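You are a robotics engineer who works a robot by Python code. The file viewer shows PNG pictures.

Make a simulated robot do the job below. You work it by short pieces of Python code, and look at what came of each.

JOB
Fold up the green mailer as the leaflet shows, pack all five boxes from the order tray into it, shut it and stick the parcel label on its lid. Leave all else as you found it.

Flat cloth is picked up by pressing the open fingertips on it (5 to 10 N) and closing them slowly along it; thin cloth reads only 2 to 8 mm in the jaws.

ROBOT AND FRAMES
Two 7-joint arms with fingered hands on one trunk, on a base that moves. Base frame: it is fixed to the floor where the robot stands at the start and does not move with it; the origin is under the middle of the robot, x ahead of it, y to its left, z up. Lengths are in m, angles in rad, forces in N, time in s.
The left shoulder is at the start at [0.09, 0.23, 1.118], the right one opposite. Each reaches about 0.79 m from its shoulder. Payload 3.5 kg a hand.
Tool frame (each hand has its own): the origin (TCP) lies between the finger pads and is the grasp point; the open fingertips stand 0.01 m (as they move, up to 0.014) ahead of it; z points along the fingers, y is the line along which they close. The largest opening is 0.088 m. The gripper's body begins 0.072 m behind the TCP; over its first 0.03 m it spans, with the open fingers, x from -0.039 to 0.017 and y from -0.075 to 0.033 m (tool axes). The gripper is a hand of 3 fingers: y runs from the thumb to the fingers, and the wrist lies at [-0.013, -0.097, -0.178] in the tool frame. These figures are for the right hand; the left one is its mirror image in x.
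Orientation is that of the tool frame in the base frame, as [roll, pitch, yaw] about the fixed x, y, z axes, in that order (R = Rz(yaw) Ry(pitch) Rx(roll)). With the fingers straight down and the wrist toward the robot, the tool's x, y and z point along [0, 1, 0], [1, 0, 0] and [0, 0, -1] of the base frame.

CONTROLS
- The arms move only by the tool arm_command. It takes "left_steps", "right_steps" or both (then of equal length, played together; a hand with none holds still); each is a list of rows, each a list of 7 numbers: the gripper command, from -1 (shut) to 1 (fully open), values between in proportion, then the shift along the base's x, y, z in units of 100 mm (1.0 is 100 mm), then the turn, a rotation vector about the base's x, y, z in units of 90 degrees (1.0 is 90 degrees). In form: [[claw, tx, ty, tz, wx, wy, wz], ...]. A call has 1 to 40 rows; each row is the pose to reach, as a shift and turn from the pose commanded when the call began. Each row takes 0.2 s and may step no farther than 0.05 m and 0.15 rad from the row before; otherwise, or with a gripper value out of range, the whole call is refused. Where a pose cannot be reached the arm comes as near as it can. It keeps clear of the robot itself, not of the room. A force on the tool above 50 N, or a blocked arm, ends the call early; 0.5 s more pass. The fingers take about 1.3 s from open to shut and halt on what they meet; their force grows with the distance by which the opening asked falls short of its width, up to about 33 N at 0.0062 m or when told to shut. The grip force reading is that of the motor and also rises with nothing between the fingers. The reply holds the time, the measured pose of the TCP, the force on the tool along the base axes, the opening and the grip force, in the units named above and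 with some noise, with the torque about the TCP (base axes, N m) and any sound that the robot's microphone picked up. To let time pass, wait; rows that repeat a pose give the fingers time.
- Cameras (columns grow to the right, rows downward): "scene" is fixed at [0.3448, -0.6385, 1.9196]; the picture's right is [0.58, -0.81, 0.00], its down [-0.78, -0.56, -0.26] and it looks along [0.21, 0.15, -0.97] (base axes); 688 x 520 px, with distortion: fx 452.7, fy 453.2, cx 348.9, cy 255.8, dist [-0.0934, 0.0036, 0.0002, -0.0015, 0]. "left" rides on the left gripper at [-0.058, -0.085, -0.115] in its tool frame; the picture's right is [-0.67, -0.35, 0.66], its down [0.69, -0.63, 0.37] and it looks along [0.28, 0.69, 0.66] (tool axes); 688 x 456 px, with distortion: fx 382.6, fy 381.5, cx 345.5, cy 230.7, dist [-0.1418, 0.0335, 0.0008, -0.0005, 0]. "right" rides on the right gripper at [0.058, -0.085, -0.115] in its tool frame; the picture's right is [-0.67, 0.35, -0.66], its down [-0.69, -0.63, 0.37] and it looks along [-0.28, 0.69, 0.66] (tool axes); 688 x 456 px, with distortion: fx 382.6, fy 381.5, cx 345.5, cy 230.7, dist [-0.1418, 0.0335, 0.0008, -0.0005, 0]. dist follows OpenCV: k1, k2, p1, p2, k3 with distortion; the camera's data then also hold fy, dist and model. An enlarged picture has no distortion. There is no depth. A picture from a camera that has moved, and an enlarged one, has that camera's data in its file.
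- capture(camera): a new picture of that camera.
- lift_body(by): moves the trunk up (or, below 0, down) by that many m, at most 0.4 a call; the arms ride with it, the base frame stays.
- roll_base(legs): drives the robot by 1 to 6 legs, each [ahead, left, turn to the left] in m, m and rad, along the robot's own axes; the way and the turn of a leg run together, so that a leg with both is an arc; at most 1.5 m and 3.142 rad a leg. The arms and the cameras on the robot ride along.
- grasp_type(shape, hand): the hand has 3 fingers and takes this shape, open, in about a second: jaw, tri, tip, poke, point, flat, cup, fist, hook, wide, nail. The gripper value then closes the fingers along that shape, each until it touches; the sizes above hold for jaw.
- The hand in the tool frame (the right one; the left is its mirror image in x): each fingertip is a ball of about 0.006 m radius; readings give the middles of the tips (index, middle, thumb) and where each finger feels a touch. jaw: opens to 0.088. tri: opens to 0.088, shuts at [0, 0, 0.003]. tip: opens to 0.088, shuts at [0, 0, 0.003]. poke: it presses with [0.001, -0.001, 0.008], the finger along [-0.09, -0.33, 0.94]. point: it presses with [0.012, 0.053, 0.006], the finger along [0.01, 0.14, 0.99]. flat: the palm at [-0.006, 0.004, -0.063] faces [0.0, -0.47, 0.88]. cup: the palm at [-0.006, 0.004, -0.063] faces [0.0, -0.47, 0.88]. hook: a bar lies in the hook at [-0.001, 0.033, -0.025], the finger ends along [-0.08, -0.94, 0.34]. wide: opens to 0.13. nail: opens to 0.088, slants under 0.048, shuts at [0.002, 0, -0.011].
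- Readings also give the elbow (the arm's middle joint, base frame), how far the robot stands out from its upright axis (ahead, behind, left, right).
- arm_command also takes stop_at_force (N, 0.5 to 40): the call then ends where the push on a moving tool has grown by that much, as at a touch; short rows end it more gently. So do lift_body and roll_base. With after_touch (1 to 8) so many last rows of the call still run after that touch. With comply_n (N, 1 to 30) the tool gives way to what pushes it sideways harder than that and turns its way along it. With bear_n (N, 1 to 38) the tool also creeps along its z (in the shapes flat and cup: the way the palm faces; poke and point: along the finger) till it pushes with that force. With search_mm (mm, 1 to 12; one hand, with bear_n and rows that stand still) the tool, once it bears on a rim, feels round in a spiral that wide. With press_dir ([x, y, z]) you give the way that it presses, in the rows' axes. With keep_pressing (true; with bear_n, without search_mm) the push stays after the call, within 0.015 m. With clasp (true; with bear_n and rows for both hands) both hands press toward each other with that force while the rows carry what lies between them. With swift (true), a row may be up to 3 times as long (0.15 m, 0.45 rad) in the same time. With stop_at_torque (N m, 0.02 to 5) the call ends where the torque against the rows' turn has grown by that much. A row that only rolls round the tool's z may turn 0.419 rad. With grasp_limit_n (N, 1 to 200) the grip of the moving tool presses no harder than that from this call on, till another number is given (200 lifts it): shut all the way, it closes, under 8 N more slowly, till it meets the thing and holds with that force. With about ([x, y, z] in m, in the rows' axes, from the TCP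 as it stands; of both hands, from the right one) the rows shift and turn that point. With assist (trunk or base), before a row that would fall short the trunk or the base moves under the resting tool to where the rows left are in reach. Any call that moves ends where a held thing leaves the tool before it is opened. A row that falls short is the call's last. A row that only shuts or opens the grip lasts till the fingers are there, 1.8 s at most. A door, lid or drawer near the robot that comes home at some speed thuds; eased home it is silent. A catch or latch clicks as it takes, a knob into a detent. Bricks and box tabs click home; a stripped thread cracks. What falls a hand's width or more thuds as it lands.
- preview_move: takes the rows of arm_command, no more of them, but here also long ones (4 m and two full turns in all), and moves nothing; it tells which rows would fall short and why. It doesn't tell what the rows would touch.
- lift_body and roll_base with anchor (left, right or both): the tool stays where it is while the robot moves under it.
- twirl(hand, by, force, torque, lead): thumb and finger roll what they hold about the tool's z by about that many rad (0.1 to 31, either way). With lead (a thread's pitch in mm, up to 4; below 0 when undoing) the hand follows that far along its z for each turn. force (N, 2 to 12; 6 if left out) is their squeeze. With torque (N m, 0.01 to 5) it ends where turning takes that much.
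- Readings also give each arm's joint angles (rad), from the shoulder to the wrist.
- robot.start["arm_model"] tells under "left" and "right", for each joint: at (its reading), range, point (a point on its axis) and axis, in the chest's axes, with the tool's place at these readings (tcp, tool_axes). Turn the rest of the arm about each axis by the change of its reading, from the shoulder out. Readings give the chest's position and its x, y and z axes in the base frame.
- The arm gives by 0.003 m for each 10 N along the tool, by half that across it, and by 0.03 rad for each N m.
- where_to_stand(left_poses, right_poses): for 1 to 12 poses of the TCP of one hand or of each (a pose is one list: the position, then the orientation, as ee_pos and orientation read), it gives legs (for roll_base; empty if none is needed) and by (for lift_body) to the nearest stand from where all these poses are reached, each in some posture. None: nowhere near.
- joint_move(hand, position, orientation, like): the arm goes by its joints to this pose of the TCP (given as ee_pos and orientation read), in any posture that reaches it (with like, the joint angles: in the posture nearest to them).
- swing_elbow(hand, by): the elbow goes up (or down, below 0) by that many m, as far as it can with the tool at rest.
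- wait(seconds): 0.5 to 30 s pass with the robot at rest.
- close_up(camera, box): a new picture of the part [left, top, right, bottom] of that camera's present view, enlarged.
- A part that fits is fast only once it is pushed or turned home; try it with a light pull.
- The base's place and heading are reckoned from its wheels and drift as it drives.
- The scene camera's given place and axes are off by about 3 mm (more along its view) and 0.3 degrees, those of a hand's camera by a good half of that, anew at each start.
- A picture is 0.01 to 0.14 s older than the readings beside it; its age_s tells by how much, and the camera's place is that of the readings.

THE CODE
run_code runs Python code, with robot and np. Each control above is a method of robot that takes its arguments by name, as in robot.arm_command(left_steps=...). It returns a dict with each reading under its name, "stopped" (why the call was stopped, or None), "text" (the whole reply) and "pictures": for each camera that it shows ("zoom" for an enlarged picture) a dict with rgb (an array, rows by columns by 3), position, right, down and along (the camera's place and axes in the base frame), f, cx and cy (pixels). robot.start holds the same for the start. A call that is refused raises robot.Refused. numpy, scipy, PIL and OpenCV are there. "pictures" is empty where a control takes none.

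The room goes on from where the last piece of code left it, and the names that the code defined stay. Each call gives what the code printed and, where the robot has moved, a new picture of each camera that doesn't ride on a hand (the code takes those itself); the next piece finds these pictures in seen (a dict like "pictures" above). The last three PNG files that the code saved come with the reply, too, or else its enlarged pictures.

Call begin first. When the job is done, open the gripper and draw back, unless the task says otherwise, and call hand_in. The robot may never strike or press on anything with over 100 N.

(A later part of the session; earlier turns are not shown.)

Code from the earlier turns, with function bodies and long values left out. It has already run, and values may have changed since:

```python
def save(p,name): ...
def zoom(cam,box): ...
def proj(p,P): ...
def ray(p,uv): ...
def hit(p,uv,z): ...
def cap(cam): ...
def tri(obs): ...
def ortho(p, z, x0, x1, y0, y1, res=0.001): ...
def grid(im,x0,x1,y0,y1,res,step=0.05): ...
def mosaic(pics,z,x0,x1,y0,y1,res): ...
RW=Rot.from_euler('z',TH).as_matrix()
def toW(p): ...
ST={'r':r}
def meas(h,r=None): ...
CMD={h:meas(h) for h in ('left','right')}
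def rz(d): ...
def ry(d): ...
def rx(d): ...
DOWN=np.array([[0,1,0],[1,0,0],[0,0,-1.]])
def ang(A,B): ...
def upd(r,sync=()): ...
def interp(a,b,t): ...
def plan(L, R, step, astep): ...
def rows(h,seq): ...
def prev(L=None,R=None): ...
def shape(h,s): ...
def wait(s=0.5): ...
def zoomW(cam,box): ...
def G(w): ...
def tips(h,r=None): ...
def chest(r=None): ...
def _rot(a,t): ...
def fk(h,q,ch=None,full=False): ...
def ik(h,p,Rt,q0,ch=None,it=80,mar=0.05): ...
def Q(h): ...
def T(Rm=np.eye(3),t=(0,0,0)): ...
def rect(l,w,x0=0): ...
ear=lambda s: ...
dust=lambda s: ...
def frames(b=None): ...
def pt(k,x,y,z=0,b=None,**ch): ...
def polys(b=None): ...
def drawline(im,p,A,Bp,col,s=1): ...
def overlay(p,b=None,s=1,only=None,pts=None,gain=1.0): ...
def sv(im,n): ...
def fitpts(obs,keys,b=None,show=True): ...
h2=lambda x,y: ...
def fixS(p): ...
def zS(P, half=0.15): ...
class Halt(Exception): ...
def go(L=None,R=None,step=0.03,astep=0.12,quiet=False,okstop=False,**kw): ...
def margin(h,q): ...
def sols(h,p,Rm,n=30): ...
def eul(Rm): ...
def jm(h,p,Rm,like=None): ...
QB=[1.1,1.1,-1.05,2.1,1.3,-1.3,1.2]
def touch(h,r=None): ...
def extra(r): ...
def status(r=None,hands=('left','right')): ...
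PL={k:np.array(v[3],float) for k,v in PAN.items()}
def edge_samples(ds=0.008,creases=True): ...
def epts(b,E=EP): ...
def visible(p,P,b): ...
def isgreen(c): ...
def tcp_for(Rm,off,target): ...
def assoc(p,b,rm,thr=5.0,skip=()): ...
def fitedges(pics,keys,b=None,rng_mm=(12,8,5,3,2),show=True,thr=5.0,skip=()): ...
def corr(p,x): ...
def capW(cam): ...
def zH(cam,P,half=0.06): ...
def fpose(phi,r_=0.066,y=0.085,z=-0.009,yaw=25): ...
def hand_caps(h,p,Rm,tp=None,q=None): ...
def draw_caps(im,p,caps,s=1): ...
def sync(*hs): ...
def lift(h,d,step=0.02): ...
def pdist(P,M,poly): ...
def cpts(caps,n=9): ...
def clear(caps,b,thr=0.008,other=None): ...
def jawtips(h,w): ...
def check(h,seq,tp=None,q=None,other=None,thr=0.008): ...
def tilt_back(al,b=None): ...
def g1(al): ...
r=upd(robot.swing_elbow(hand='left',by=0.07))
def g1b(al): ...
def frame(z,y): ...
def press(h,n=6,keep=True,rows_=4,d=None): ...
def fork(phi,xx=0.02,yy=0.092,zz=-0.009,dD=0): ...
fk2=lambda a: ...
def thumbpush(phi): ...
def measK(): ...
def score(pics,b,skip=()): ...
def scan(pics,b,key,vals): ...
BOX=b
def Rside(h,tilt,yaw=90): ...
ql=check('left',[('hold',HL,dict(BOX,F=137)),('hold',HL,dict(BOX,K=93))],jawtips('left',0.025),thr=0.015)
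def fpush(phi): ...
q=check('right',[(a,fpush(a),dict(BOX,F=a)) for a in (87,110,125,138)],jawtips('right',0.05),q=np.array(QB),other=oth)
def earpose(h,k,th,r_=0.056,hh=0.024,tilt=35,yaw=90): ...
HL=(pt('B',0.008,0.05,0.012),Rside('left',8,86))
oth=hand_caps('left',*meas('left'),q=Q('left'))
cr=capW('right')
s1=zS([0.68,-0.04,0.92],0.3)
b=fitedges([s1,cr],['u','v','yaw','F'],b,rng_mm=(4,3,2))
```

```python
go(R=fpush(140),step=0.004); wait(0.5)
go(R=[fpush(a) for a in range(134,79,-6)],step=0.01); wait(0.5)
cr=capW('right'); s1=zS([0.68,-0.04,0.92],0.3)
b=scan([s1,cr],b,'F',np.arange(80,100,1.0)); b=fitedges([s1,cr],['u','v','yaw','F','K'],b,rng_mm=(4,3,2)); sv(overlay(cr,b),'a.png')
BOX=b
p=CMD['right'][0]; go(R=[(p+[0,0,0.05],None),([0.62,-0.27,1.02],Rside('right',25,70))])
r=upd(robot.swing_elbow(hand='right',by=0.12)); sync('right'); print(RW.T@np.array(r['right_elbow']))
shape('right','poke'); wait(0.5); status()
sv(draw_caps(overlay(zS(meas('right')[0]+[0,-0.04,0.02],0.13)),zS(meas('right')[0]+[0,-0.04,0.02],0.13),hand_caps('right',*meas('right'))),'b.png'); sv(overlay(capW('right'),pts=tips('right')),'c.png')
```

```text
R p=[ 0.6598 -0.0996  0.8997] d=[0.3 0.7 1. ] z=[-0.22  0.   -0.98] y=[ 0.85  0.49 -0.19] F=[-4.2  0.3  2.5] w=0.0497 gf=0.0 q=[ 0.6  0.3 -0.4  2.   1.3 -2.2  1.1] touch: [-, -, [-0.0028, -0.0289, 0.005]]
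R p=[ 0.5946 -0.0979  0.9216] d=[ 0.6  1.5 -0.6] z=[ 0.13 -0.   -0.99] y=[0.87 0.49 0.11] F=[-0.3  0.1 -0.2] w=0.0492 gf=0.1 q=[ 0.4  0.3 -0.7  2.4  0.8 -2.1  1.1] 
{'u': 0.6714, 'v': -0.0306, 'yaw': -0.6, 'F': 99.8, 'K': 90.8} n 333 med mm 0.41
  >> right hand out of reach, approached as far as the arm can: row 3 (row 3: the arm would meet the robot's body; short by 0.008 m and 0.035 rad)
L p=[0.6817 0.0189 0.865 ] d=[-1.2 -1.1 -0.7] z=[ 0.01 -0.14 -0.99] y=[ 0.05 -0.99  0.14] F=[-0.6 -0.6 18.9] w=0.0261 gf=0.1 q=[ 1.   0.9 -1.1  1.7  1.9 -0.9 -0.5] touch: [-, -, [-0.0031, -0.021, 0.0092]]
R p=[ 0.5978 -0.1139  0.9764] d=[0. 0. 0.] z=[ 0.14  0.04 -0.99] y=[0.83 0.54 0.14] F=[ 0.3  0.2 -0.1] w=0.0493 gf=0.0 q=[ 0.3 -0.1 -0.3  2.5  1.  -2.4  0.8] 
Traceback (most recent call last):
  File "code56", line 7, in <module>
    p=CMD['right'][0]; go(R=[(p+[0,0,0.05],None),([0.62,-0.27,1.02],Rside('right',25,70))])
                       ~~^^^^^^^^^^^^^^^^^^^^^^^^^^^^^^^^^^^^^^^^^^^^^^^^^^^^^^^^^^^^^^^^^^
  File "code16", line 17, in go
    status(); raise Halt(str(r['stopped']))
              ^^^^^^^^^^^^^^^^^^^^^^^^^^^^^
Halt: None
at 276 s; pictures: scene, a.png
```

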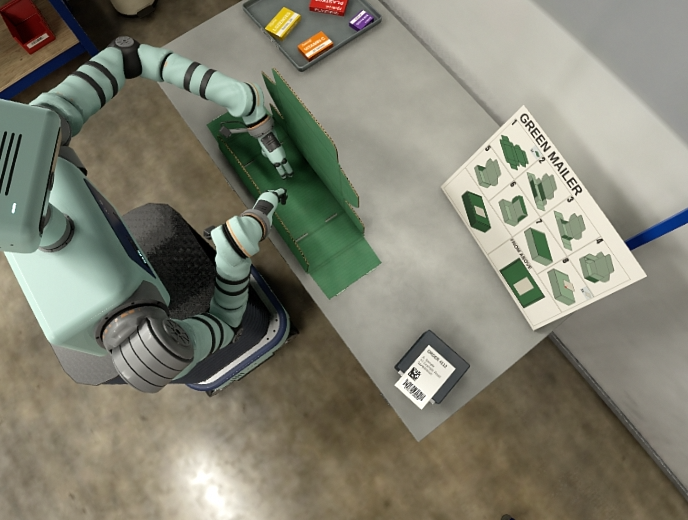

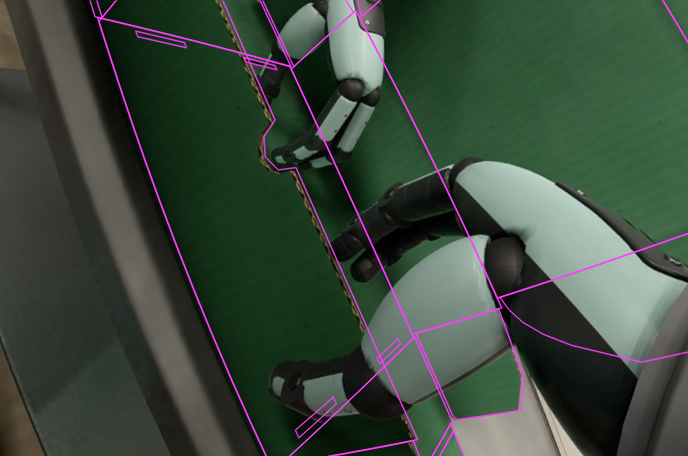

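```python
r=upd(robot.swing_elbow(hand='right',by=0.25)); sync('right'); print(RW.T@np.array(r['right_elbow'])); status()
def fpull(phi):
    Rm=rz(BOX['yaw'])@rz(30)@DOWN
    return (tcp_for(Rm,[0.005,0.0305,0.003],pt('F',0.066,0.075,0.007,F=phi)),Rm)
print(fpull(104)[0])
def measF(lo=78,hi=104):
    cr=capW('right'); s1=zS([0.68,-0.04,0.92],0.3)
    b=scan([s1,cr],BOX,'F',np.arange(lo,hi,1.0)); b=fitedges([s1,cr],['F'],b,rng_mm=(4,3,2)); sv(overlay(cr,b),'a.png'); sv(overlay(s1,b),'b.png'); return b
go(R=[(fpull(108)[0]+[0,0,0.05],fpull(108)[1]),fpull(108)],step=0.015); wait(0.5); measF()
go(R=[fpull(a) for a in range(102,69,-4)],step=0.007); wait(0.5); measF(60,85)
go(R=[fpull(a) for a in range(76,109,6)],step=0.009); wait(1); b=measF()
```

```text
>> right hand out of reach, approached as far as the arm can: row 1
[ 0.3568 -0.2376  0.8977]
L p=[0.6816 0.0187 0.8648] d=[-1.4 -1.3 -0.9] z=[ 0.01 -0.14 -0.99] y=[ 0.05 -0.99  0.14] F=[-0.7 -0.8 16.6] w=0.0268 gf=0.0 q=[ 1.   0.9 -1.1  1.7  1.9 -0.9 -0.5] touch: [-, -, [-0.0032, -0.0213, 0.0087]]
R p=[ 0.5979 -0.1136  0.9768] d=[0. 0. 0.] z=[ 0.14  0.03 -0.99] y=[0.83 0.54 0.14] F=[-0.6 -0.5  0. ] w=0.0493 gf=0.0 q=[ 0.3 -0.1 -0.3  2.5  1.  -2.4  0.8] 
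[ 0.5857 -0.1243  0.9183]
R p=[ 0.589  -0.125   0.9162] d=[-1.  -0.7 -0.4] z=[ 0. -0. -1.] y=[0.87 0.49 0.  ] F=[1.3 0.3 0.5] w=0.0493 gf=0.1 q=[ 0.3  0.3 -0.5  2.4  1.  -2.2  1.1] 
{'F': 99.8} n 312 med mm 0.42
  >> right hand out of reach, approached as far as the arm can: row 8 (row 8: the arm would meet the robot's body; short by 0.006 m and 0.0 rad)
L p=[0.6829 0.0194 0.8653] d=[-0.  -0.5 -0.4] z=[ 0.01 -0.14 -0.99] y=[ 0.05 -0.99  0.14] F=[-1.2 -0.6 17.3] w=0.0262 gf=0.0 q=[ 1.   0.9 -1.1  1.7  1.9 -0.9 -0.5] touch: [-, -, [-0.0029, -0.0217, 0.0093]]
R p=[ 0.5579 -0.1254  0.9203] d=[0. 0. 0.] z=[ 0. -0. -1.] y=[0.87 0.49 0.  ] F=[ 0.6 -0.9  0.9] w=0.0493 gf=0.1 q=[ 0.  -0.1 -0.4  2.5  0.8 -2.4  0.7] touch: [[0.0075, 0.0266, 0.0038], -, -]
Traceback (most recent call last):
  File "code57", line 11, in <module>
    go(R=[fpull(a) for a in range(102,69,-4)],step=0.007); wait(0.5); measF(60,85)
    ~~^^^^^^^^^^^^^^^^^^^^^^^^^^^^^^^^^^^^^^^^^^^^^^^^^^^
  File "code16", line 17, in go
    status(); raise Halt(str(r['stopped']))
              ^^^^^^^^^^^^^^^^^^^^^^^^^^^^^
Halt: None
at 281 s; pictures: scene, a.png, b.png
```

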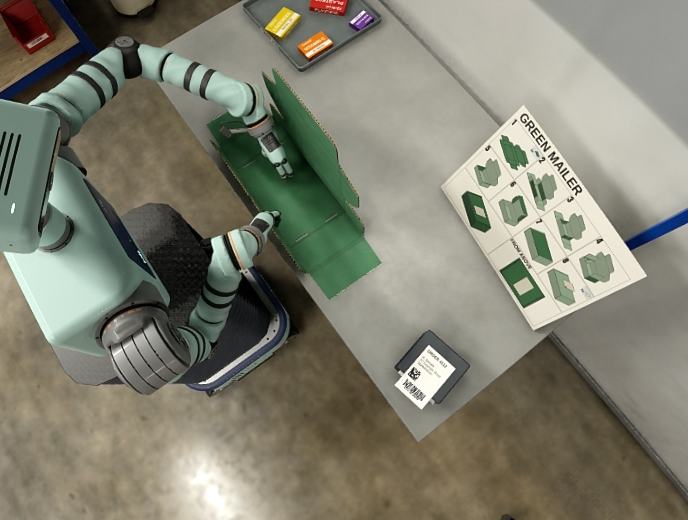

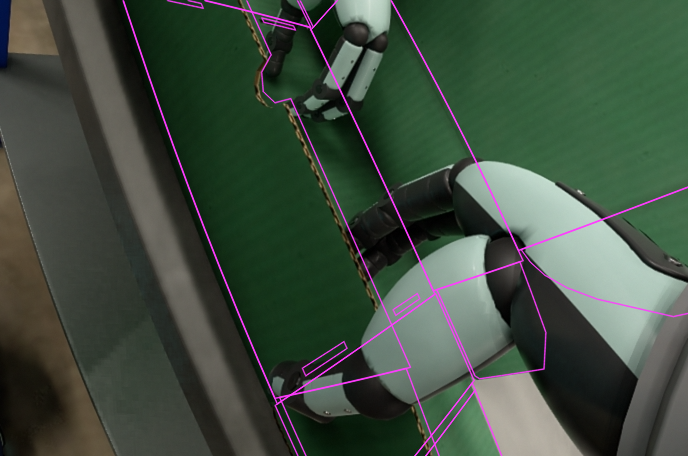

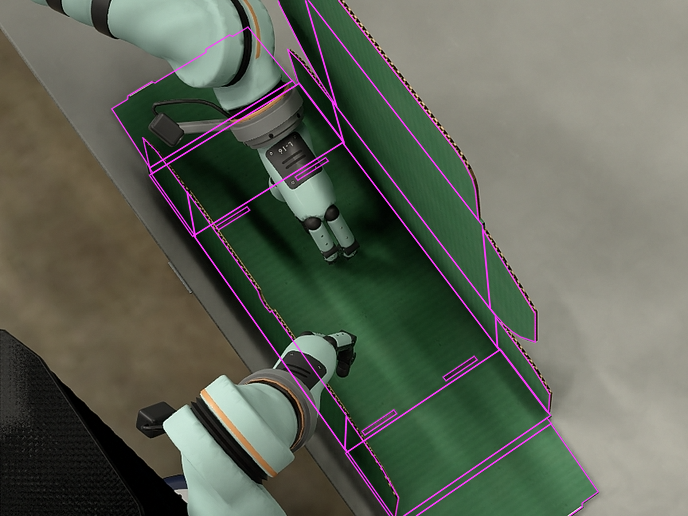

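```python
measF(60,90)
go(R=[fpull(a) for a in range(82,109,6)],step=0.009); wait(1); b=measF()
p=CMD['right'][0]
prev(R=[(p+[0.005,0,0.04],None),([0.63,-0.28,0.98],None)])
go(R=[(p+[0.005,0,0.04],None),([0.63,-0.28,0.98],None)],step=0.025)
r=upd(robot.swing_elbow(hand='right',by=0.2)); sync('right'); print(RW.T@np.array(r['right_elbow'])); status()
```

```text
{'F': 81.6} n 228 med mm 0.47
R p=[ 0.5878 -0.1246  0.919 ] d=[-0.1 -0.3  1.5] z=[ 0.  0. -1.] y=[0.88 0.48 0.  ] F=[ 1.3 -0.8 -0.8] w=0.0488 gf=0.1 q=[ 0.2 -0.  -0.4  2.4  0.9 -2.3  0.8] 
{'F': 90.7} n 282 med mm 0.54
every row is in reach
right fingertips at the last pose, as now bent (base frame): [[0.544, -0.446, 0.978], [0.547, -0.46, 0.978], [0.484, -0.464, 0.979]]
R p=[ 0.6304 -0.2775  0.9812] d=[0.4 2.5 1.2] z=[ 0.  0. -1.] y=[0.88 0.48 0.  ] F=[ 0.4 -0.7  0.4] w=0.0491 gf=0.1 q=[ 0.3  0.5  0.1  2.4  1.7 -2.4  1. ] 
[ 0.3866 -0.5698  1.1363]
L p=[0.6826 0.0179 0.8663] d=[-0.4 -2.1  0.6] z=[ 0.   -0.13 -0.99] y=[ 0.05 -0.99  0.13] F=[ 0.1 -0.5 18.4] w=0.0248 gf=0.2 q=[ 1.   0.9 -1.1  1.7  1.9 -0.9 -0.5] touch: [-, -, [-0.0031, -0.0213, 0.0096]]
R p=[ 0.6291 -0.2775  0.9803] d=[0. 0. 0.] z=[ 0.  0. -1.] y=[0.88 0.48 0.  ] F=[ 0.3 -0.1  0.1] w=0.0491 gf=0.1 q=[ 0.5  1.4 -0.4  2.4  1.4 -1.3  1. ]
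at 288 s; pictures: scene, a.png, b.png
```

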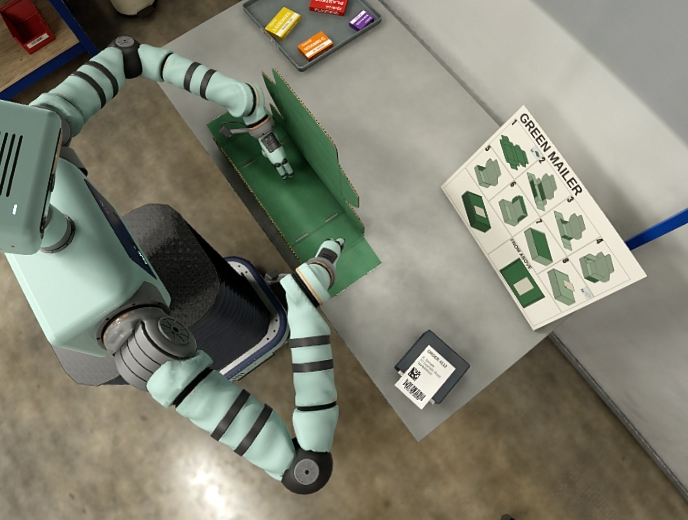

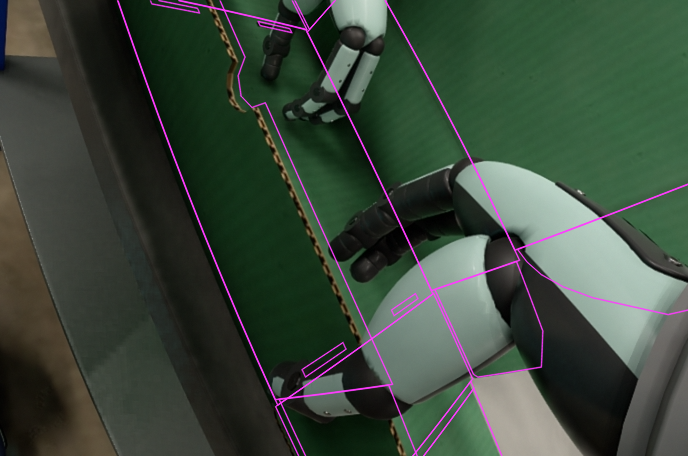

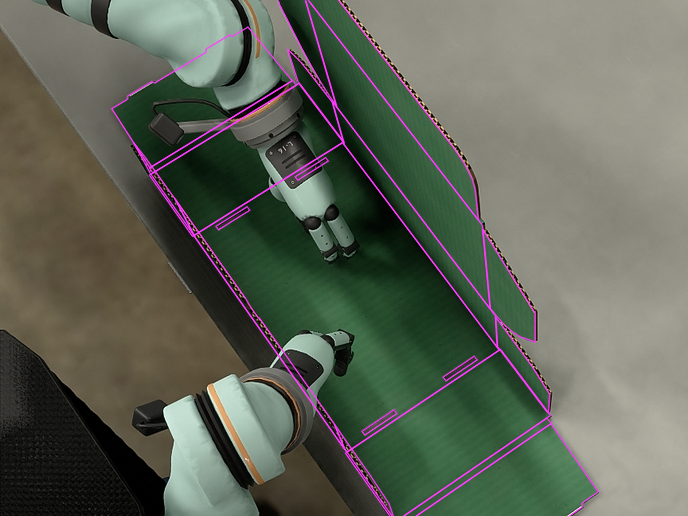

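```python
BOX=dict(b,F=89)
go(R=([0.66,-0.26,1.0],Rside('right',35,90)))
shape('right','poke'); wait(0.5); status()
zz=zS(meas('right')[0]+[0,-0.04,0.02],0.13); sv(draw_caps(overlay(zz,s=1.5),zz,hand_caps('right',*meas('right')),1.5),'b.png'); 
cr=capW('right'); sv(overlay(cr,s=1.5,pts=tips('right')),'c.png')
zl=zH('left',meas('right')[0]+[0,-0.03,0.0],0.12); sv(overlay(zl,s=1.0,pts=tips('right')),'a.png')
```

```text
R p=[ 0.6599 -0.2621  1.0009] d=[-0.1 -2.1  0.9] z=[ 0.01  0.57 -0.82] y=[0.01 0.82 0.57] F=[-1.4  0.8 -0.3] w=0.0491 gf=0.1 q=[ 0.4  1.  -0.2  1.7  2.7 -1.5 -0.8] 
right poke [[0.0014, 0.0051, 0.0043], [-0.0083, -0.0027, -0.0375], [0.0085, 0.0018, -0.0313]] 0.0
L p=[0.683  0.0175 0.8654] d=[ 0.1 -2.5 -0.3] z=[ 0.01 -0.13 -0.99] y=[ 0.05 -0.99  0.13] F=[-1.1  0.7 17.8] w=0.0253 gf=0.0 q=[ 1.   0.9 -1.1  1.7  1.9 -0.9 -0.5] touch: [-, -, [-0.0035, -0.0212, 0.01]]
R p=[ 0.6597 -0.2623  1.0007] d=[-0.3 -2.3  0.7] z=[ 0.01  0.57 -0.82] y=[0.01 0.82 0.57] F=[-0.1  0.4 -1.5] w=0.0 gf=0.0 q=[ 0.4  1.  -0.2  1.8  2.7 -1.5 -0.8]
at 293 s; pictures: scene, b.png, c.png, a.png
```

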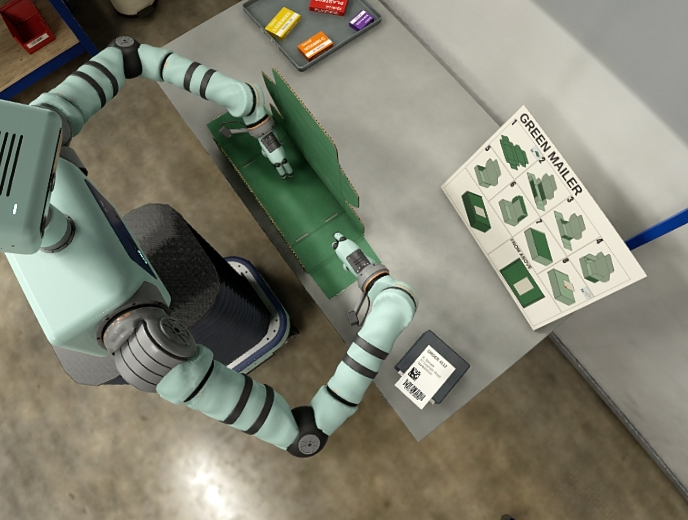

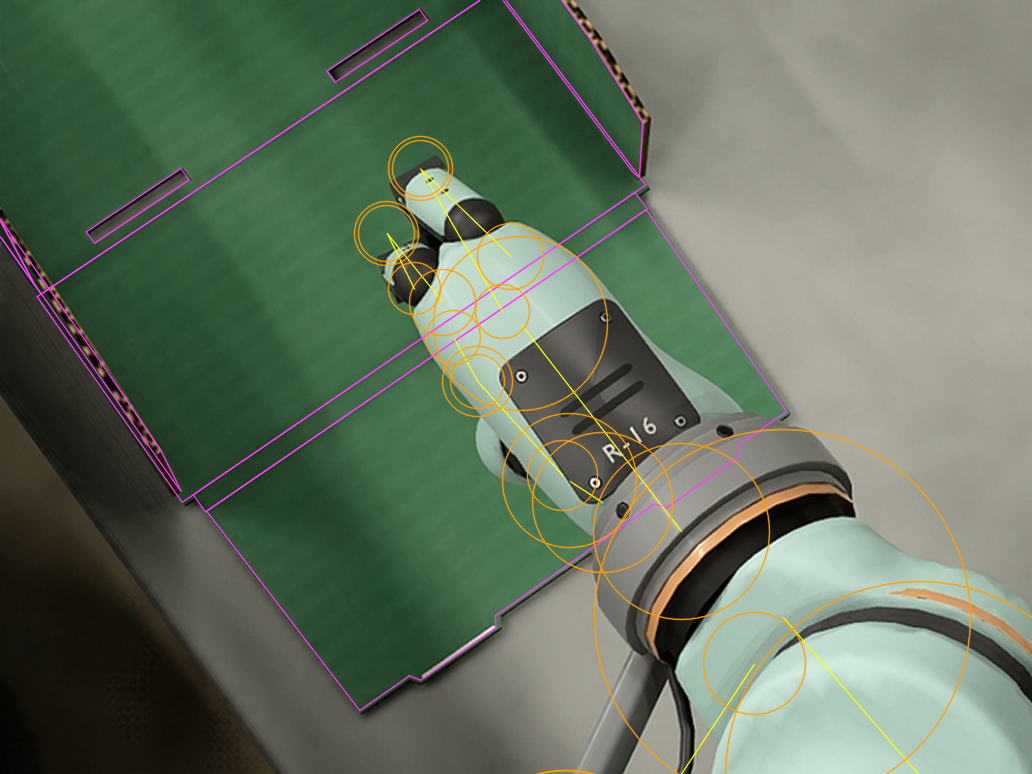

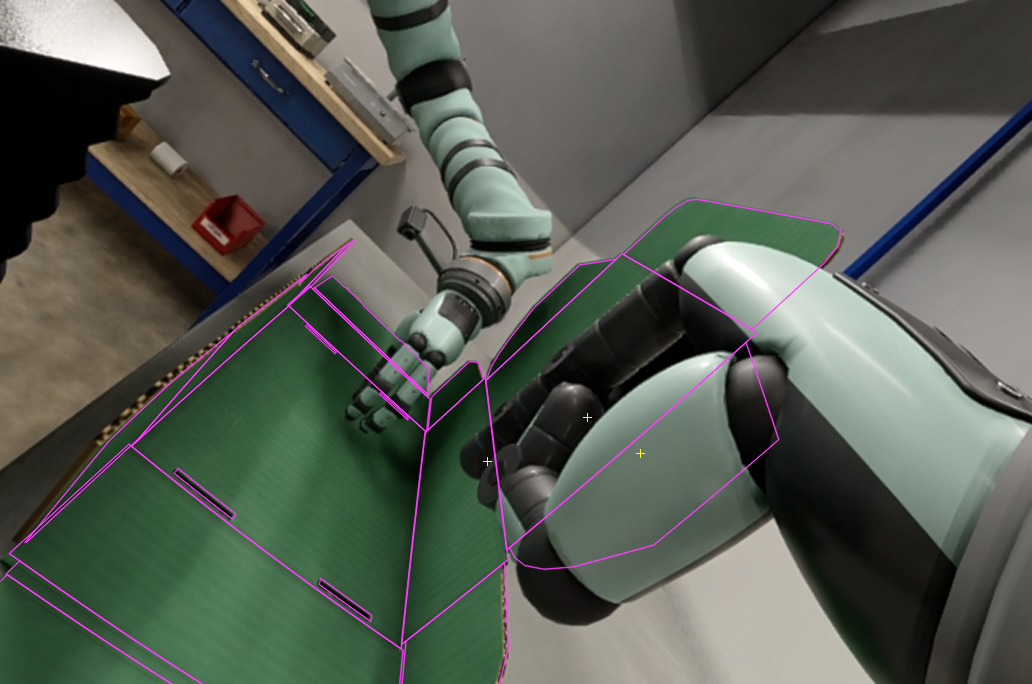

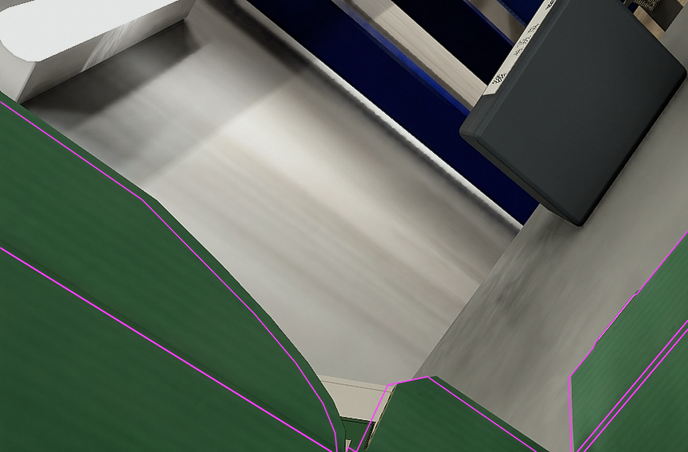

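```python
def hand_caps(h,p,Rm,tp=None,q=None):
    s=1 if h=='right' else -1; tp=np.array(ST['r'][h+'_fingertips']) if tp is None else np.array(tp)
    M=lambda x,y,z:np.array([s*x,y,z])
    W_=M(-0.013,-0.097,-0.178); ty=np.interp(tp[2][1],[-0.05,0],[-0.036,-0.026])
    C=[('wrist',W_,M(-0.012,-0.075,-0.149),0.042),('flange',M(-0.012,-0.062,-0.131),M(-0.012,-0.062,-0.131),0.036),('palm',M(-0.008,-0.04,-0.108),M(-0.003,0.006,-0.074),0.021),
      ('tbase',M(0.004,-0.032,-0.095),M(0.004,ty,-0.058),0.016),('cam',M(0.062,-0.094,-0.124),M(0.062,-0.094,-0.124),0.024),('brk',M(0.0,-0.07,-0.14),M(0.06,-0.10,-0.135),0.012)]
    for i,x in((0,0.010),(1,-0.012)):
        a=M(x,0.021,-0.065); d=tp[i]-a; L_=np.linalg.norm(d); hgt=np.sqrt(max(0.0385**2-(L_/2)**2,1e-6)); n=np.array([0,d[2],-d[1]]); n/=np.linalg.norm(n)
        k=a+d/2+n*hgt; C+=[('f%dp'%i,a,k,0.008),('f%dd'%i,k,tp[i],0.007)]
    a=M(0.003,ty,-0.048); d=tp[2]-a; L_=np.linalg.norm(d); l1,l2=0.033,0.020; x_=np.clip((l1*l1-l2*l2+L_*L_)/(2*L_),-l1,l1); hgt=np.sqrt(l1*l1-x_*x_); n=np.array([0,-d[2],d[1]]); n/=np.linalg.norm(n)
    k=a+d/L_*x_+n*hgt; C+=[('tp',a,k,0.009),('td',k,tp[2],0.007)]
    out=[(nm,p+Rm@a,p+Rm@b_,r_) for nm,a,b_,r_ in C]
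    if q is not None:
        pts=fk(h,q,None,True)[2]; out+=[('fore',pts[3],pts[5],0.047),('upper',pts[1],pts[3],0.055)]
    return out
POKE={'right':np.array(ST['r']['right_fingertips'])}; POKE['left']=POKE['right']*[-1,1,1]
def settle(h,p,Rm,tp,k,b,side=-1,thick=0.002):
    # shift the hand along the panel's normal till it just touches from the given side
    M=frames(b)[k]; n=M[:3,2]*side; p=p+n*0.03
    for i in range(30):
        P,N,Rr=cpts(hand_caps(h,p,Rm,tp)); d=(pdist(P,M,PL[k])-Rr).min()-(thick-0.0016 if side<0 else 0)
        if d<2e-4: break
        p=p-n*d
    return p
def earpose(h,k,th,r_=0.056,hh=0.030,tilt=45,gap=0.0):
    s=1 if k in('FL','KR') else -1
    yaw=np.interp(th,[0,90,135],[55,90,105]) if k[0]=='F' else np.interp(th,[0,60,135],[100,95,70])
    Rm=Rside(h,tilt,yaw); b=dict(BOX,**{k:th})
    p=tcp_for(Rm,POKE[h][0],pt(k,r_,s*hh,-0.009,b=b)); p=settle(h,p,Rm,POKE[h],k,b)
    return (p-frames(b)[k][:3,2]*gap,Rm)
oth=hand_caps('left',*meas('left'),q=Q('left'))
q=check('right',[(a,earpose('right','KR',a),dict(BOX,KR=a)) for a in (0,30,60,90,115,135)],other=oth)
check('right',[(a,earpose('right','FR',a),dict(BOX,KR=90,FR=a)) for a in (0,30,60,90,115,135)],q=Q('right'),other=oth)
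e0=earpose('right','KR',0,gap=0.012)
prev(R=[(e0[0]+[0,-0.06,0.08],e0[1]),(e0[0]+[0,-0.05,0],e0[1]),e0]+[earpose('right','KR',a) for a in (45,90,135)])
```

```text
0 [ 0.768 -0.216  0.886] q [ 0.9  0.5 -0.3  0.5  2.8 -2.2 -1.1]  {'f0p-KR': 0, 'f0d-KR': 1, 'tp-KR': 3, 'td-KR': 5}
30 [ 0.736 -0.213  0.885] q [ 0.7  0.6 -0.3  0.9  2.7 -1.9 -1. ]  {'f0p-KR': 0, 'f0d-KR': 1}
60 [ 0.711 -0.195  0.885] q [ 0.6  0.6 -0.3  1.2  2.6 -1.8 -1. ]  {'f0p-KR': 2, 'f0d-KR': 0, 'f1p-KR': 4, 'f1d-KR': 5}
90 [ 0.699 -0.17   0.885] q [ 0.4  0.5 -0.2  1.5  2.4 -1.5 -1. ]  {'f0p-KR': 4, 'f0d-KR': 1, 'f1p-KR': 1, 'f1d-KR': 2}
115 [ 0.698 -0.149  0.884] q [ 0.3  0.5 -0.2  1.6  2.2 -1.3 -1. ]  {'f0d-KR': 5, 'f1p-KR': 1, 'f1d-KR': 2}
135 [ 0.704 -0.132  0.885] q [ 0.3  0.4 -0.2  1.7  2.  -1.1 -1. ]  {'cam-FR': -5, 'f0d-KR': 8, 'f1p-KR': 1, 'f1d-KR': 2}
0 [ 0.569 -0.215  0.885] q [-0.3  0.6 -0.1  2.2  2.  -0.8 -1.1]  {'f1p-FR': 1, 'f1d-FR': 2}
30 [ 0.607 -0.212  0.886] q [-0.1  0.7 -0.1  2.   2.2 -1.  -1.1]  {'f0p-FR': 5, 'f0d-FR': 0, 'f1p-FR': 1, 'f1d-FR': 1}
60 [ 0.631 -0.195  0.886] q [ 0.1  0.7 -0.2  1.8  2.4 -1.2 -1.1]  {'f0p-FR': 4, 'f0d-FR': 0, 'f1p-FR': 2, 'f1d-FR': 3}
90 [ 0.644 -0.168  0.886] q [ 0.3  0.7 -0.3  1.6  2.5 -1.4 -1.1]  {'f0p-FR': 4, 'f0d-FR': 0, 'f1p-FR': 4, 'f1d-FR': 5}
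115 [ 0.643 -0.143  0.886] q [ 0.4  0.6 -0.4  1.5  2.6 -1.5 -1.1]  {'f0p-FR': 3, 'f0d-FR': 0, 'f1p-FR': 6, 'f1d-FR': 7}
135 [ 0.635 -0.125  0.886] q [ 0.5  0.6 -0.5  1.5  2.6 -1.6 -1.1]  {'f0p-FR': 2, 'f0d-FR': 0}
right hand would fall short: row 2, 3 (row 2: the arm is stretched; short by 0.041 m and 0.0 rad; another posture of the arm reaches the last pose; with assist the robot looks for a place from which the rows are in reach)
right fingertips at the last pose, as now bent (base frame): [[0.63, -0.339, 0.883], [0.618, -0.37, 0.911], [0.61, -0.359, 0.908]]
at 293 s; pictures: scene
```

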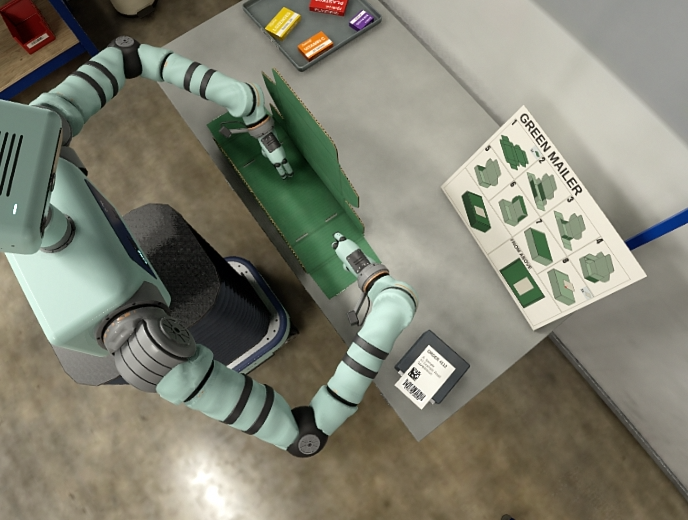

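```python
def earpose(h,k,th,r_=0.056,hh=0.030,gap=0.0):
    s=1 if k in('FL','KR') else -1
    yaw=np.interp(th,[0,90,135],[60,90,105]) if k[0]=='F' else np.interp(th,[0,60,135],[90,92,80])
    tilt=45 if k[0]=='F' else np.interp(th,[0,45],[36,45])
    Rm=Rside(h,tilt,yaw); b=dict(BOX,**{k:th})
    p=tcp_for(Rm,POKE[h][0],pt(k,r_,s*hh,-0.009,b=b)); p=settle(h,p,Rm,POKE[h],k,b)
    return (p-frames(b)[k][:3,2]*gap,Rm)
e0=earpose('right','KR',0,gap=0.010)
app=[(e0[0]+[-0.02,-0.035,0.085],e0[1]),(e0[0]+[0,-0.03,0.075],e0[1]),(e0[0]+[0,-0.005,0.04],e0[1]),e0]
seq=[CMD['right']]+app; dense=[interp(seq[i],seq[i+1],t) for i in range(len(seq)-1) for t in (0.33,0.67,1)]
check('right',[(i,d,BOX) for i,d in enumerate(dense)]+[(a,earpose('right','KR',a),dict(BOX,KR=a)) for a in (0,30,135)],other=oth,thr=0.012)
r=prev(R=app+[earpose('right','KR',a) for a in (45,90,135)])
```

```text
0 [ 0.693 -0.257  0.99 ] q [ 0.5  1.  -0.3  1.6  2.7 -1.5 -0.8]  {}
1 [ 0.726 -0.254  0.981] q [ 0.6  0.9 -0.3  1.4  2.7 -1.6 -0.8]  {}
2 [ 0.759 -0.251  0.971] q [ 0.7  0.8 -0.4  1.2  2.7 -1.7 -0.9]  {}
3 [ 0.765 -0.249  0.968] q [ 0.8  0.8 -0.4  1.2  2.7 -1.7 -0.9]  {}
4 [ 0.772 -0.248  0.964] q [ 0.8  0.8 -0.4  1.1  2.7 -1.7 -0.9]  {}
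5 [ 0.779 -0.246  0.961] q [ 0.8  0.8 -0.4  1.1  2.7 -1.7 -0.9]  {}
6 [ 0.779 -0.238  0.949] q [ 0.8  0.7 -0.4  1.1  2.7 -1.7 -0.9]  {}
7 [ 0.779 -0.229  0.938] q [ 0.8  0.7 -0.4  1.1  2.6 -1.7 -1. ]  {}
8 [ 0.779 -0.221  0.926] q [ 0.8  0.7 -0.4  1.1  2.6 -1.7 -1. ]  {}
9 [ 0.779 -0.219  0.913] q [ 0.8  0.7 -0.4  1.   2.6 -1.7 -1. ]  {'tp-KR': 12}
10 [ 0.779 -0.218  0.899] q [ 0.8  0.6 -0.4  1.   2.6 -1.7 -1.1]  {'tp-KR': 11}
11 [ 0.779 -0.216  0.886] q [ 0.8  0.6 -0.4  0.9  2.6 -1.7 -1.1]  {'f0p-KR': 11, 'tp-KR': 10}
0 [ 0.769 -0.216  0.886] q [ 0.7  0.6 -0.4  1.   2.6 -1.7 -1.1]  {'f0p-KR': 1, 'f0d-KR': 2, 'tp-KR': 0, 'td-KR': 2}
30 [ 0.737 -0.214  0.885] q [ 0.6  0.6 -0.4  1.1  2.7 -1.7 -1.1]  {'f0p-KR': 0, 'f0d-KR': 1, 'f1p-KR': 11, 'tp-KR': 11}
135 [ 0.703 -0.133  0.885] q [ 0.4  0.6 -0.4  1.5  2.3 -1.2 -1.1]  {'f0d-KR': 9, 'f1p-KR': 1, 'f1d-KR': 2}
every row is in reach
right fingertips at the last pose, as now bent (base frame): [[0.628, -0.34, 0.883], [0.622, -0.372, 0.911], [0.613, -0.362, 0.908]]
at 293 s; pictures: scene
```

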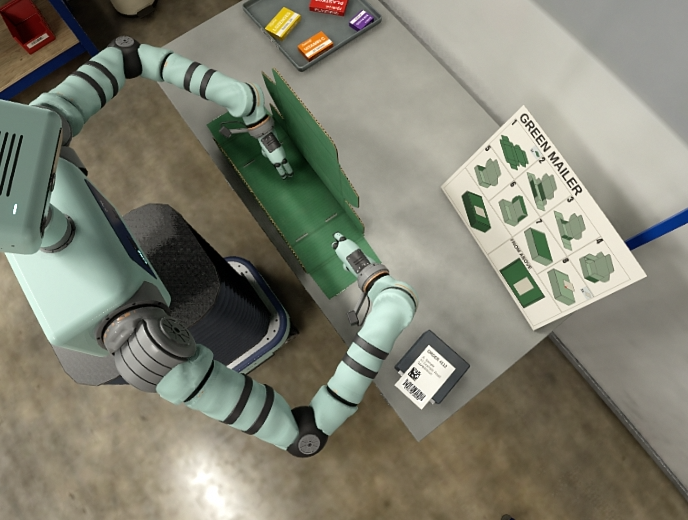

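```python
go(R=app,step=0.02); wait(0.5); status(hands=('right',))
go(R=[earpose('right','KR',a) for a in range(0,61,6)],step=0.008); wait(0.5); status()
s1=zS([0.70,-0.14,0.92],0.2); cr=capW('right'); cl=capW('left')
b=scan([s1,cr,cl],BOX,'K',np.arange(88,104,1.0)); b=scan([s1,cr,cl],b,'KR',np.arange(35,75,2.0)); b=fitedges([s1,cr,cl],['K','KR','D'],b,rng_mm=(4,3,2))
sv(overlay(s1,b),'a.png'); sv(overlay(cr,b),'b.png'); sv(overlay(cl,b),'c.png')
```

```text
R p=[ 0.7776 -0.2181  0.8865] d=[-1.2 -2.   0.5] z=[ 0.01  0.58 -0.81] y=[0.01 0.81 0.58] F=[ 0.2 -0.8  0. ] w=0.0 gf=0.0 q=[ 0.8  0.6 -0.3  1.   2.5 -1.7 -1.1] 
R p=[ 0.7775 -0.2181  0.8865] d=[-1.3 -2.1  0.5] z=[ 0.01  0.58 -0.81] y=[0.01 0.81 0.58] F=[-0.9  0.  -0.3] w=0.0 gf=0.0 q=[ 0.8  0.6 -0.3  1.   2.5 -1.7 -1.1] 
R p=[ 0.7096 -0.1968  0.8861] d=[-1.5 -1.3  1.4] z=[-0.01  0.7  -0.71] y=[-0.02  0.71  0.7 ] F=[ 0.8 -0.4  0.9] w=0.0 gf=0.0 q=[ 0.5  0.6 -0.3  1.3  2.6 -1.7 -1.1] touch: [[0.0038, 0.0026, 0.0085], -, -]
L p=[0.6831 0.0174 0.8653] d=[ 0.2 -2.6 -0.4] z=[ 0.   -0.13 -0.99] y=[ 0.05 -0.99  0.13] F=[-1.   1.2 17.3] w=0.0258 gf=0.2 q=[ 1.   0.9 -1.1  1.7  1.9 -0.9 -0.5] touch: [-, -, [-0.0034, -0.0208, 0.0102]]
R p=[ 0.7096 -0.1968  0.8861] d=[-1.5 -1.3  1.4] z=[-0.01  0.7  -0.71] y=[-0.02  0.71  0.7 ] F=[ 1.3 -0.6 -0.2] w=0.0 gf=0.0 q=[ 0.5  0.6 -0.3  1.3  2.6 -1.7 -1.1] touch: [[0.0038, 0.0024, 0.0093], -, -]
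{'K': 93.0, 'KR': 59.9, 'D': -2.4} n 435 med mm 0.7
at 300 s; pictures: scene, a.png, b.png, c.png
```

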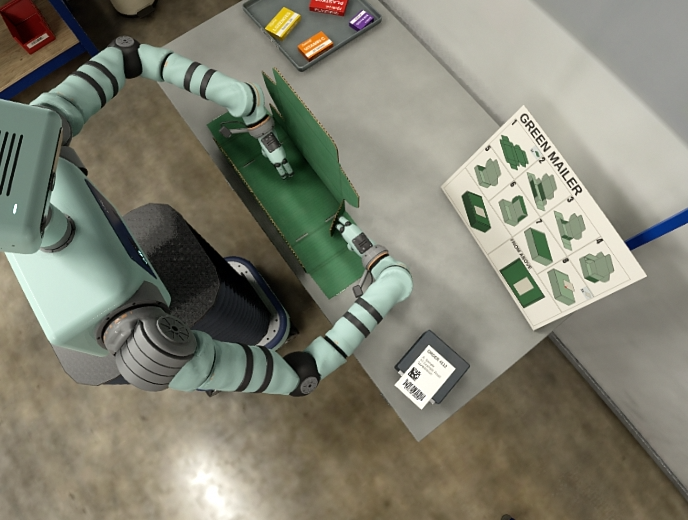

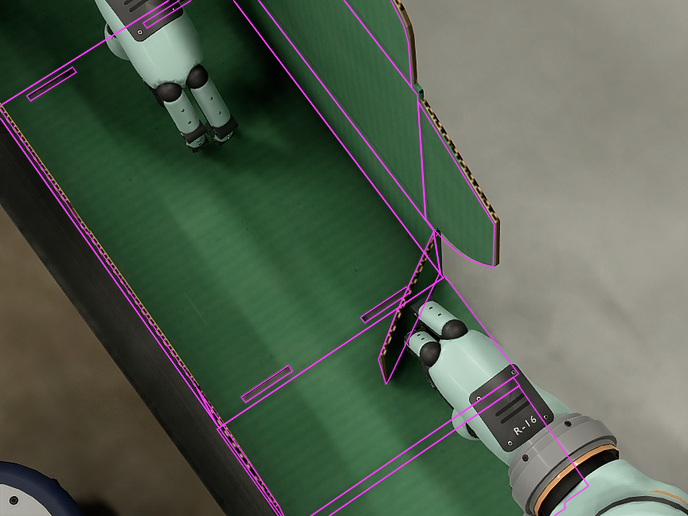

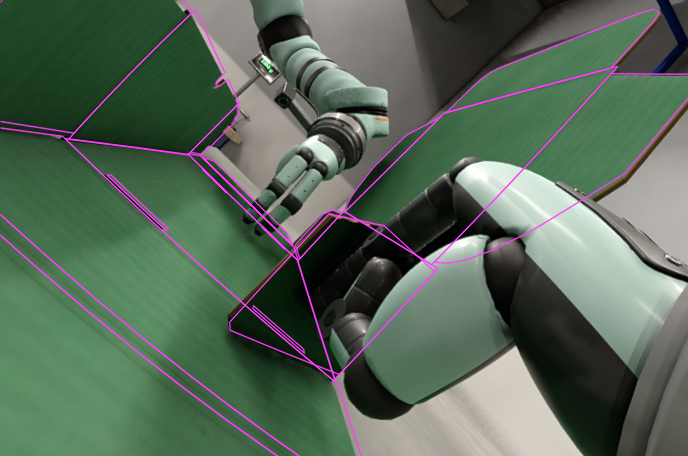

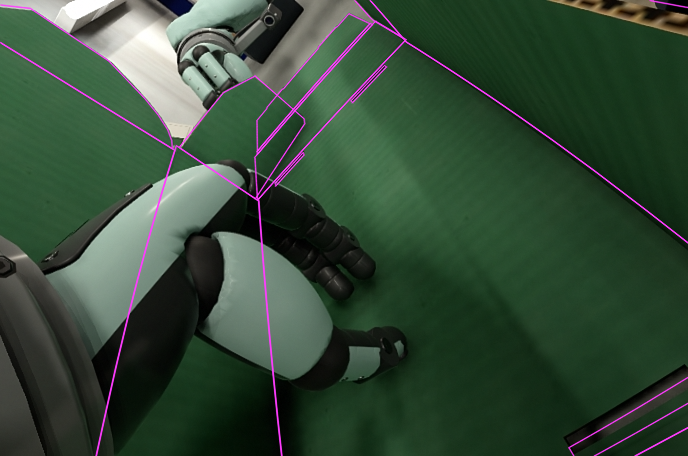

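```python
def measE(k,lo,hi,keys=()):
    y=-0.13 if k[1]=='R' else 0.13
    s1=zS(pt('B',0,y,0.05),0.2); cr=capW('right'); cl=capW('left'); P=[s1,cr,cl]
    b=scan(P,BOX,k[0],np.arange(82,98,1.0)); b=scan(P,b,k,np.arange(lo,hi,2.0)); b=fitedges(P,['u','v','yaw',k[0],k,*keys],b,rng_mm=(4,3,2))
    sv(overlay(s1,b),'a.png'); sv(overlay(cr,b),'b.png'); sv(overlay(cl,b),'c.png'); return b
go(R=[earpose('right','KR',a) for a in list(range(66,121,6))+[124]],step=0.008); wait(0.5); status(hands=('right',))
measE('KR',105,135)
go(R=[earpose('right','KR',a) for a in range(118,65,-6)],step=0.012); wait(1); status(hands=('right',))
b=measE('KR',66,105)
```

```text
R p=[ 0.6989 -0.1434  0.8862] d=[-0.9 -1.4  1.7] z=[ 0.11  0.7  -0.71] y=[0.1  0.7  0.71] F=[ 0.3 -1.4  0.5] w=0.0 gf=0.1 q=[ 0.4  0.5 -0.3  1.5  2.3 -1.3 -1. ] touch: [-, [-0.0116, 0.0322, -0.0195], -]
R p=[ 0.6988 -0.1433  0.8862] d=[-1.  -1.3  1.7] z=[ 0.1   0.7  -0.71] y=[0.1  0.7  0.71] F=[-0.6 -0.1  0. ] w=0.0 gf=0.0 q=[ 0.4  0.5 -0.3  1.5  2.3 -1.3 -1. ] touch: [-, [-0.0119, 0.0319, -0.0202], -]
{'u': 0.6734, 'v': -0.0311, 'yaw': -0.9, 'K': 89.7, 'KR': 117.7} n 397 med mm 0.6
R p=[ 0.7059 -0.1891  0.8858] d=[ 0.4 -1.8  1.2] z=[ 0.    0.7  -0.71] y=[0.   0.71 0.7 ] F=[-0.4 -0.6  0.2] w=0.0 gf=0.1 q=[ 0.5  0.6 -0.3  1.3  2.5 -1.6 -1.1] 
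R p=[ 0.7056 -0.1889  0.8859] d=[ 0.1 -1.6  1.3] z=[ 0.    0.7  -0.71] y=[0.   0.71 0.7 ] F=[ 0.2  1.  -0.9] w=0.0 gf=0.2 q=[ 0.5  0.6 -0.3  1.3  2.5 -1.6 -1. ] 
{'u': 0.6734, 'v': -0.0313, 'yaw': -1.0, 'K': 87.7, 'KR': 81.8} n 403 med mm 0.58
at 307 s; pictures: scene, a.png, b.png, c.png
```

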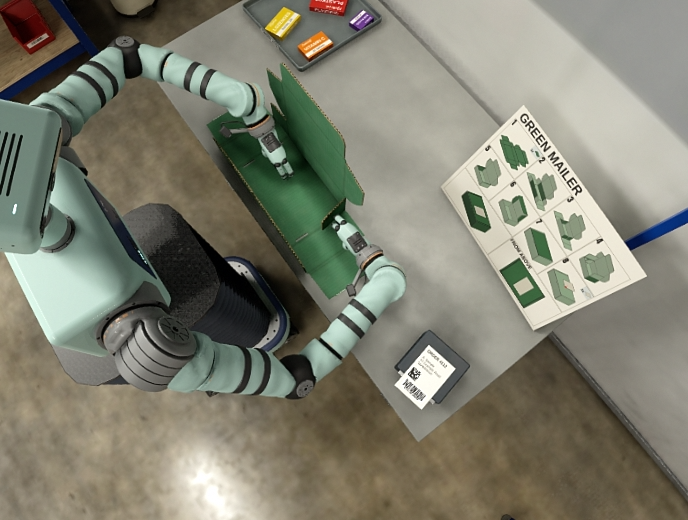

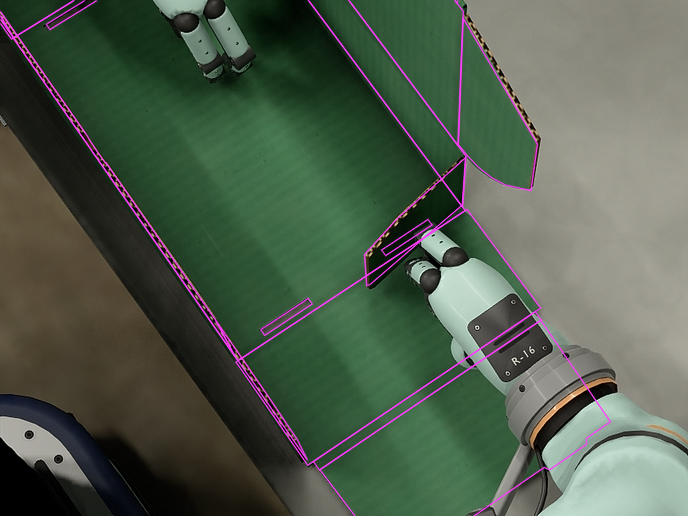

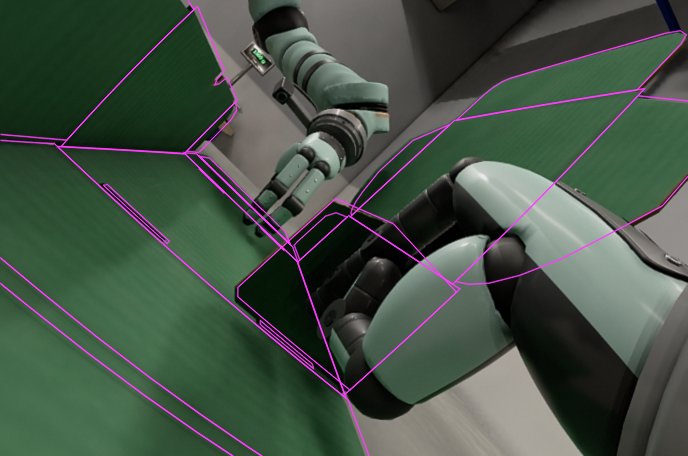

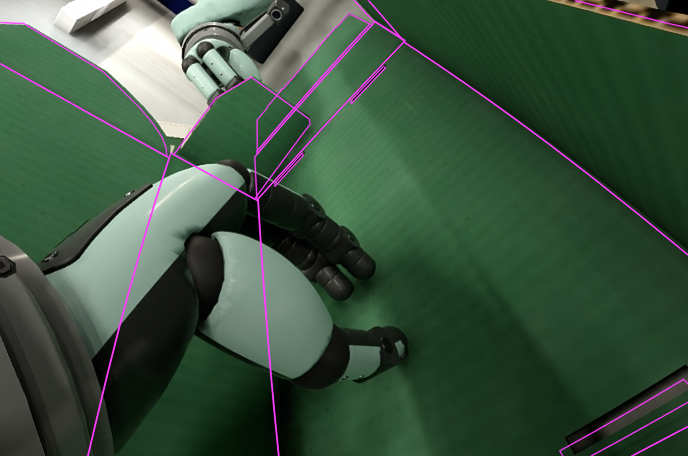

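```python
BOX=b
go(R=[earpose('right','KR',a) for a in list(range(76,125,8))+[126]],step=0.012,quiet=True); wait(0.5)
go(R=[earpose('right','KR',a) for a in range(118,65,-8)],step=0.012,quiet=True); wait(0.5)
BOX=measE('KR',70,105)
e0=earpose('right','FR',0,gap=0.012); c=CMD['right']
app=[(c[0]+[-0.01,-0.05,0.03],c[1]),(np.array([0.66,-0.27,0.96]),Rside('right',45,75)),(e0[0]+[0,-0.02,0.075],e0[1]),e0]
def dense(start,wps,n=3):
    seq=[start]+list(wps); return [interp(seq[i],seq[i+1],(t+1)/n) for i in range(len(seq)-1) for t in range(n)]
oth=hand_caps('left',*meas('left'),q=Q('left'))
check('right',[(i,d,BOX) for i,d in enumerate(dense(c,app))]+[(a,earpose('right','FR',a),dict(BOX,FR=a)) for a in (0,30,60,90,127)],other=oth,thr=0.010)
r=prev(R=app+[earpose('right','FR',a) for a in (45,90,127)])
```

```text
{'u': 0.6735, 'v': -0.0309, 'yaw': -0.8, 'K': 85.8, 'KR': 87.4} n 399 med mm 0.49
0 [ 0.705 -0.205  0.897] q [ 0.5  0.6 -0.2  1.3  2.6 -1.6 -1. ]  {}
1 [ 0.701 -0.222  0.907] q [ 0.5  0.7 -0.2  1.3  2.6 -1.7 -1. ]  {}
2 [ 0.698 -0.238  0.917] q [ 0.5  0.7 -0.2  1.4  2.7 -1.7 -1. ]  {}
3 [ 0.685 -0.249  0.932] q [ 0.4  0.7 -0.1  1.5  2.6 -1.6 -1. ]  {}
4 [ 0.673 -0.259  0.946] q [ 0.3  0.8 -0.1  1.7  2.6 -1.4 -0.9]  {}
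5 [ 0.66 -0.27  0.96] q [ 0.2  0.8 -0.   1.8  2.5 -1.3 -0.9]  {}
6 [ 0.626 -0.258  0.96 ] q [-0.   0.8  0.   2.   2.4 -1.2 -0.9]  {}
7 [ 0.592 -0.246  0.96 ] q [-0.2  0.8  0.1  2.2  2.2 -1.  -0.9]  {}
8 [ 0.557 -0.235  0.96 ] q [-0.3  0.7  0.1  2.3  2.1 -0.9 -0.9]  {}
9 [ 0.557 -0.228  0.935] q [-0.3  0.7  0.1  2.3  2.1 -0.9 -0.9]  {}
10 [ 0.557 -0.221  0.91 ] q [-0.3  0.6  0.   2.2  2.1 -1.  -1. ]  {}
11 [ 0.557 -0.215  0.885] q [-0.3  0.5 -0.   2.2  2.1 -1.  -1.1]  {}
0 [ 0.569 -0.215  0.885] q [-0.3  0.6 -0.   2.1  2.1 -1.  -1.1]  {'f1p-FR': 0, 'f1d-FR': 1}
30 [ 0.608 -0.212  0.886] q [-0.1  0.6 -0.1  1.9  2.2 -1.1 -1.1]  {'f0p-FR': 4, 'f0d-FR': 1, 'f1p-FR': 0, 'f1d-FR': 0}
60 [ 0.633 -0.195  0.886] q [ 0.1  0.6 -0.2  1.8  2.4 -1.3 -1.1]  {'f0p-FR': 4, 'f0d-FR': 1, 'f1p-FR': 1, 'f1d-FR': 2}
90 [ 0.645 -0.168  0.886] q [ 0.3  0.6 -0.3  1.6  2.5 -1.4 -1. ]  {'f0p-FR': 3, 'f0d-FR': 1, 'f1p-FR': 3, 'f1d-FR': 4}
127 [ 0.641 -0.132  0.886] q [ 0.5  0.6 -0.4  1.5  2.6 -1.6 -1. ]  {'f0p-FR': 1, 'f0d-FR': 1, 'f1p-FR': 7, 'f1d-FR': 8}
every row is in reach
right fingertips at the last pose, as now bent (base frame): [[0.568, -0.321, 0.885], [0.575, -0.353, 0.912], [0.562, -0.348, 0.909]]
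at 311 s; pictures: scene, a.png, b.png, c.png
```

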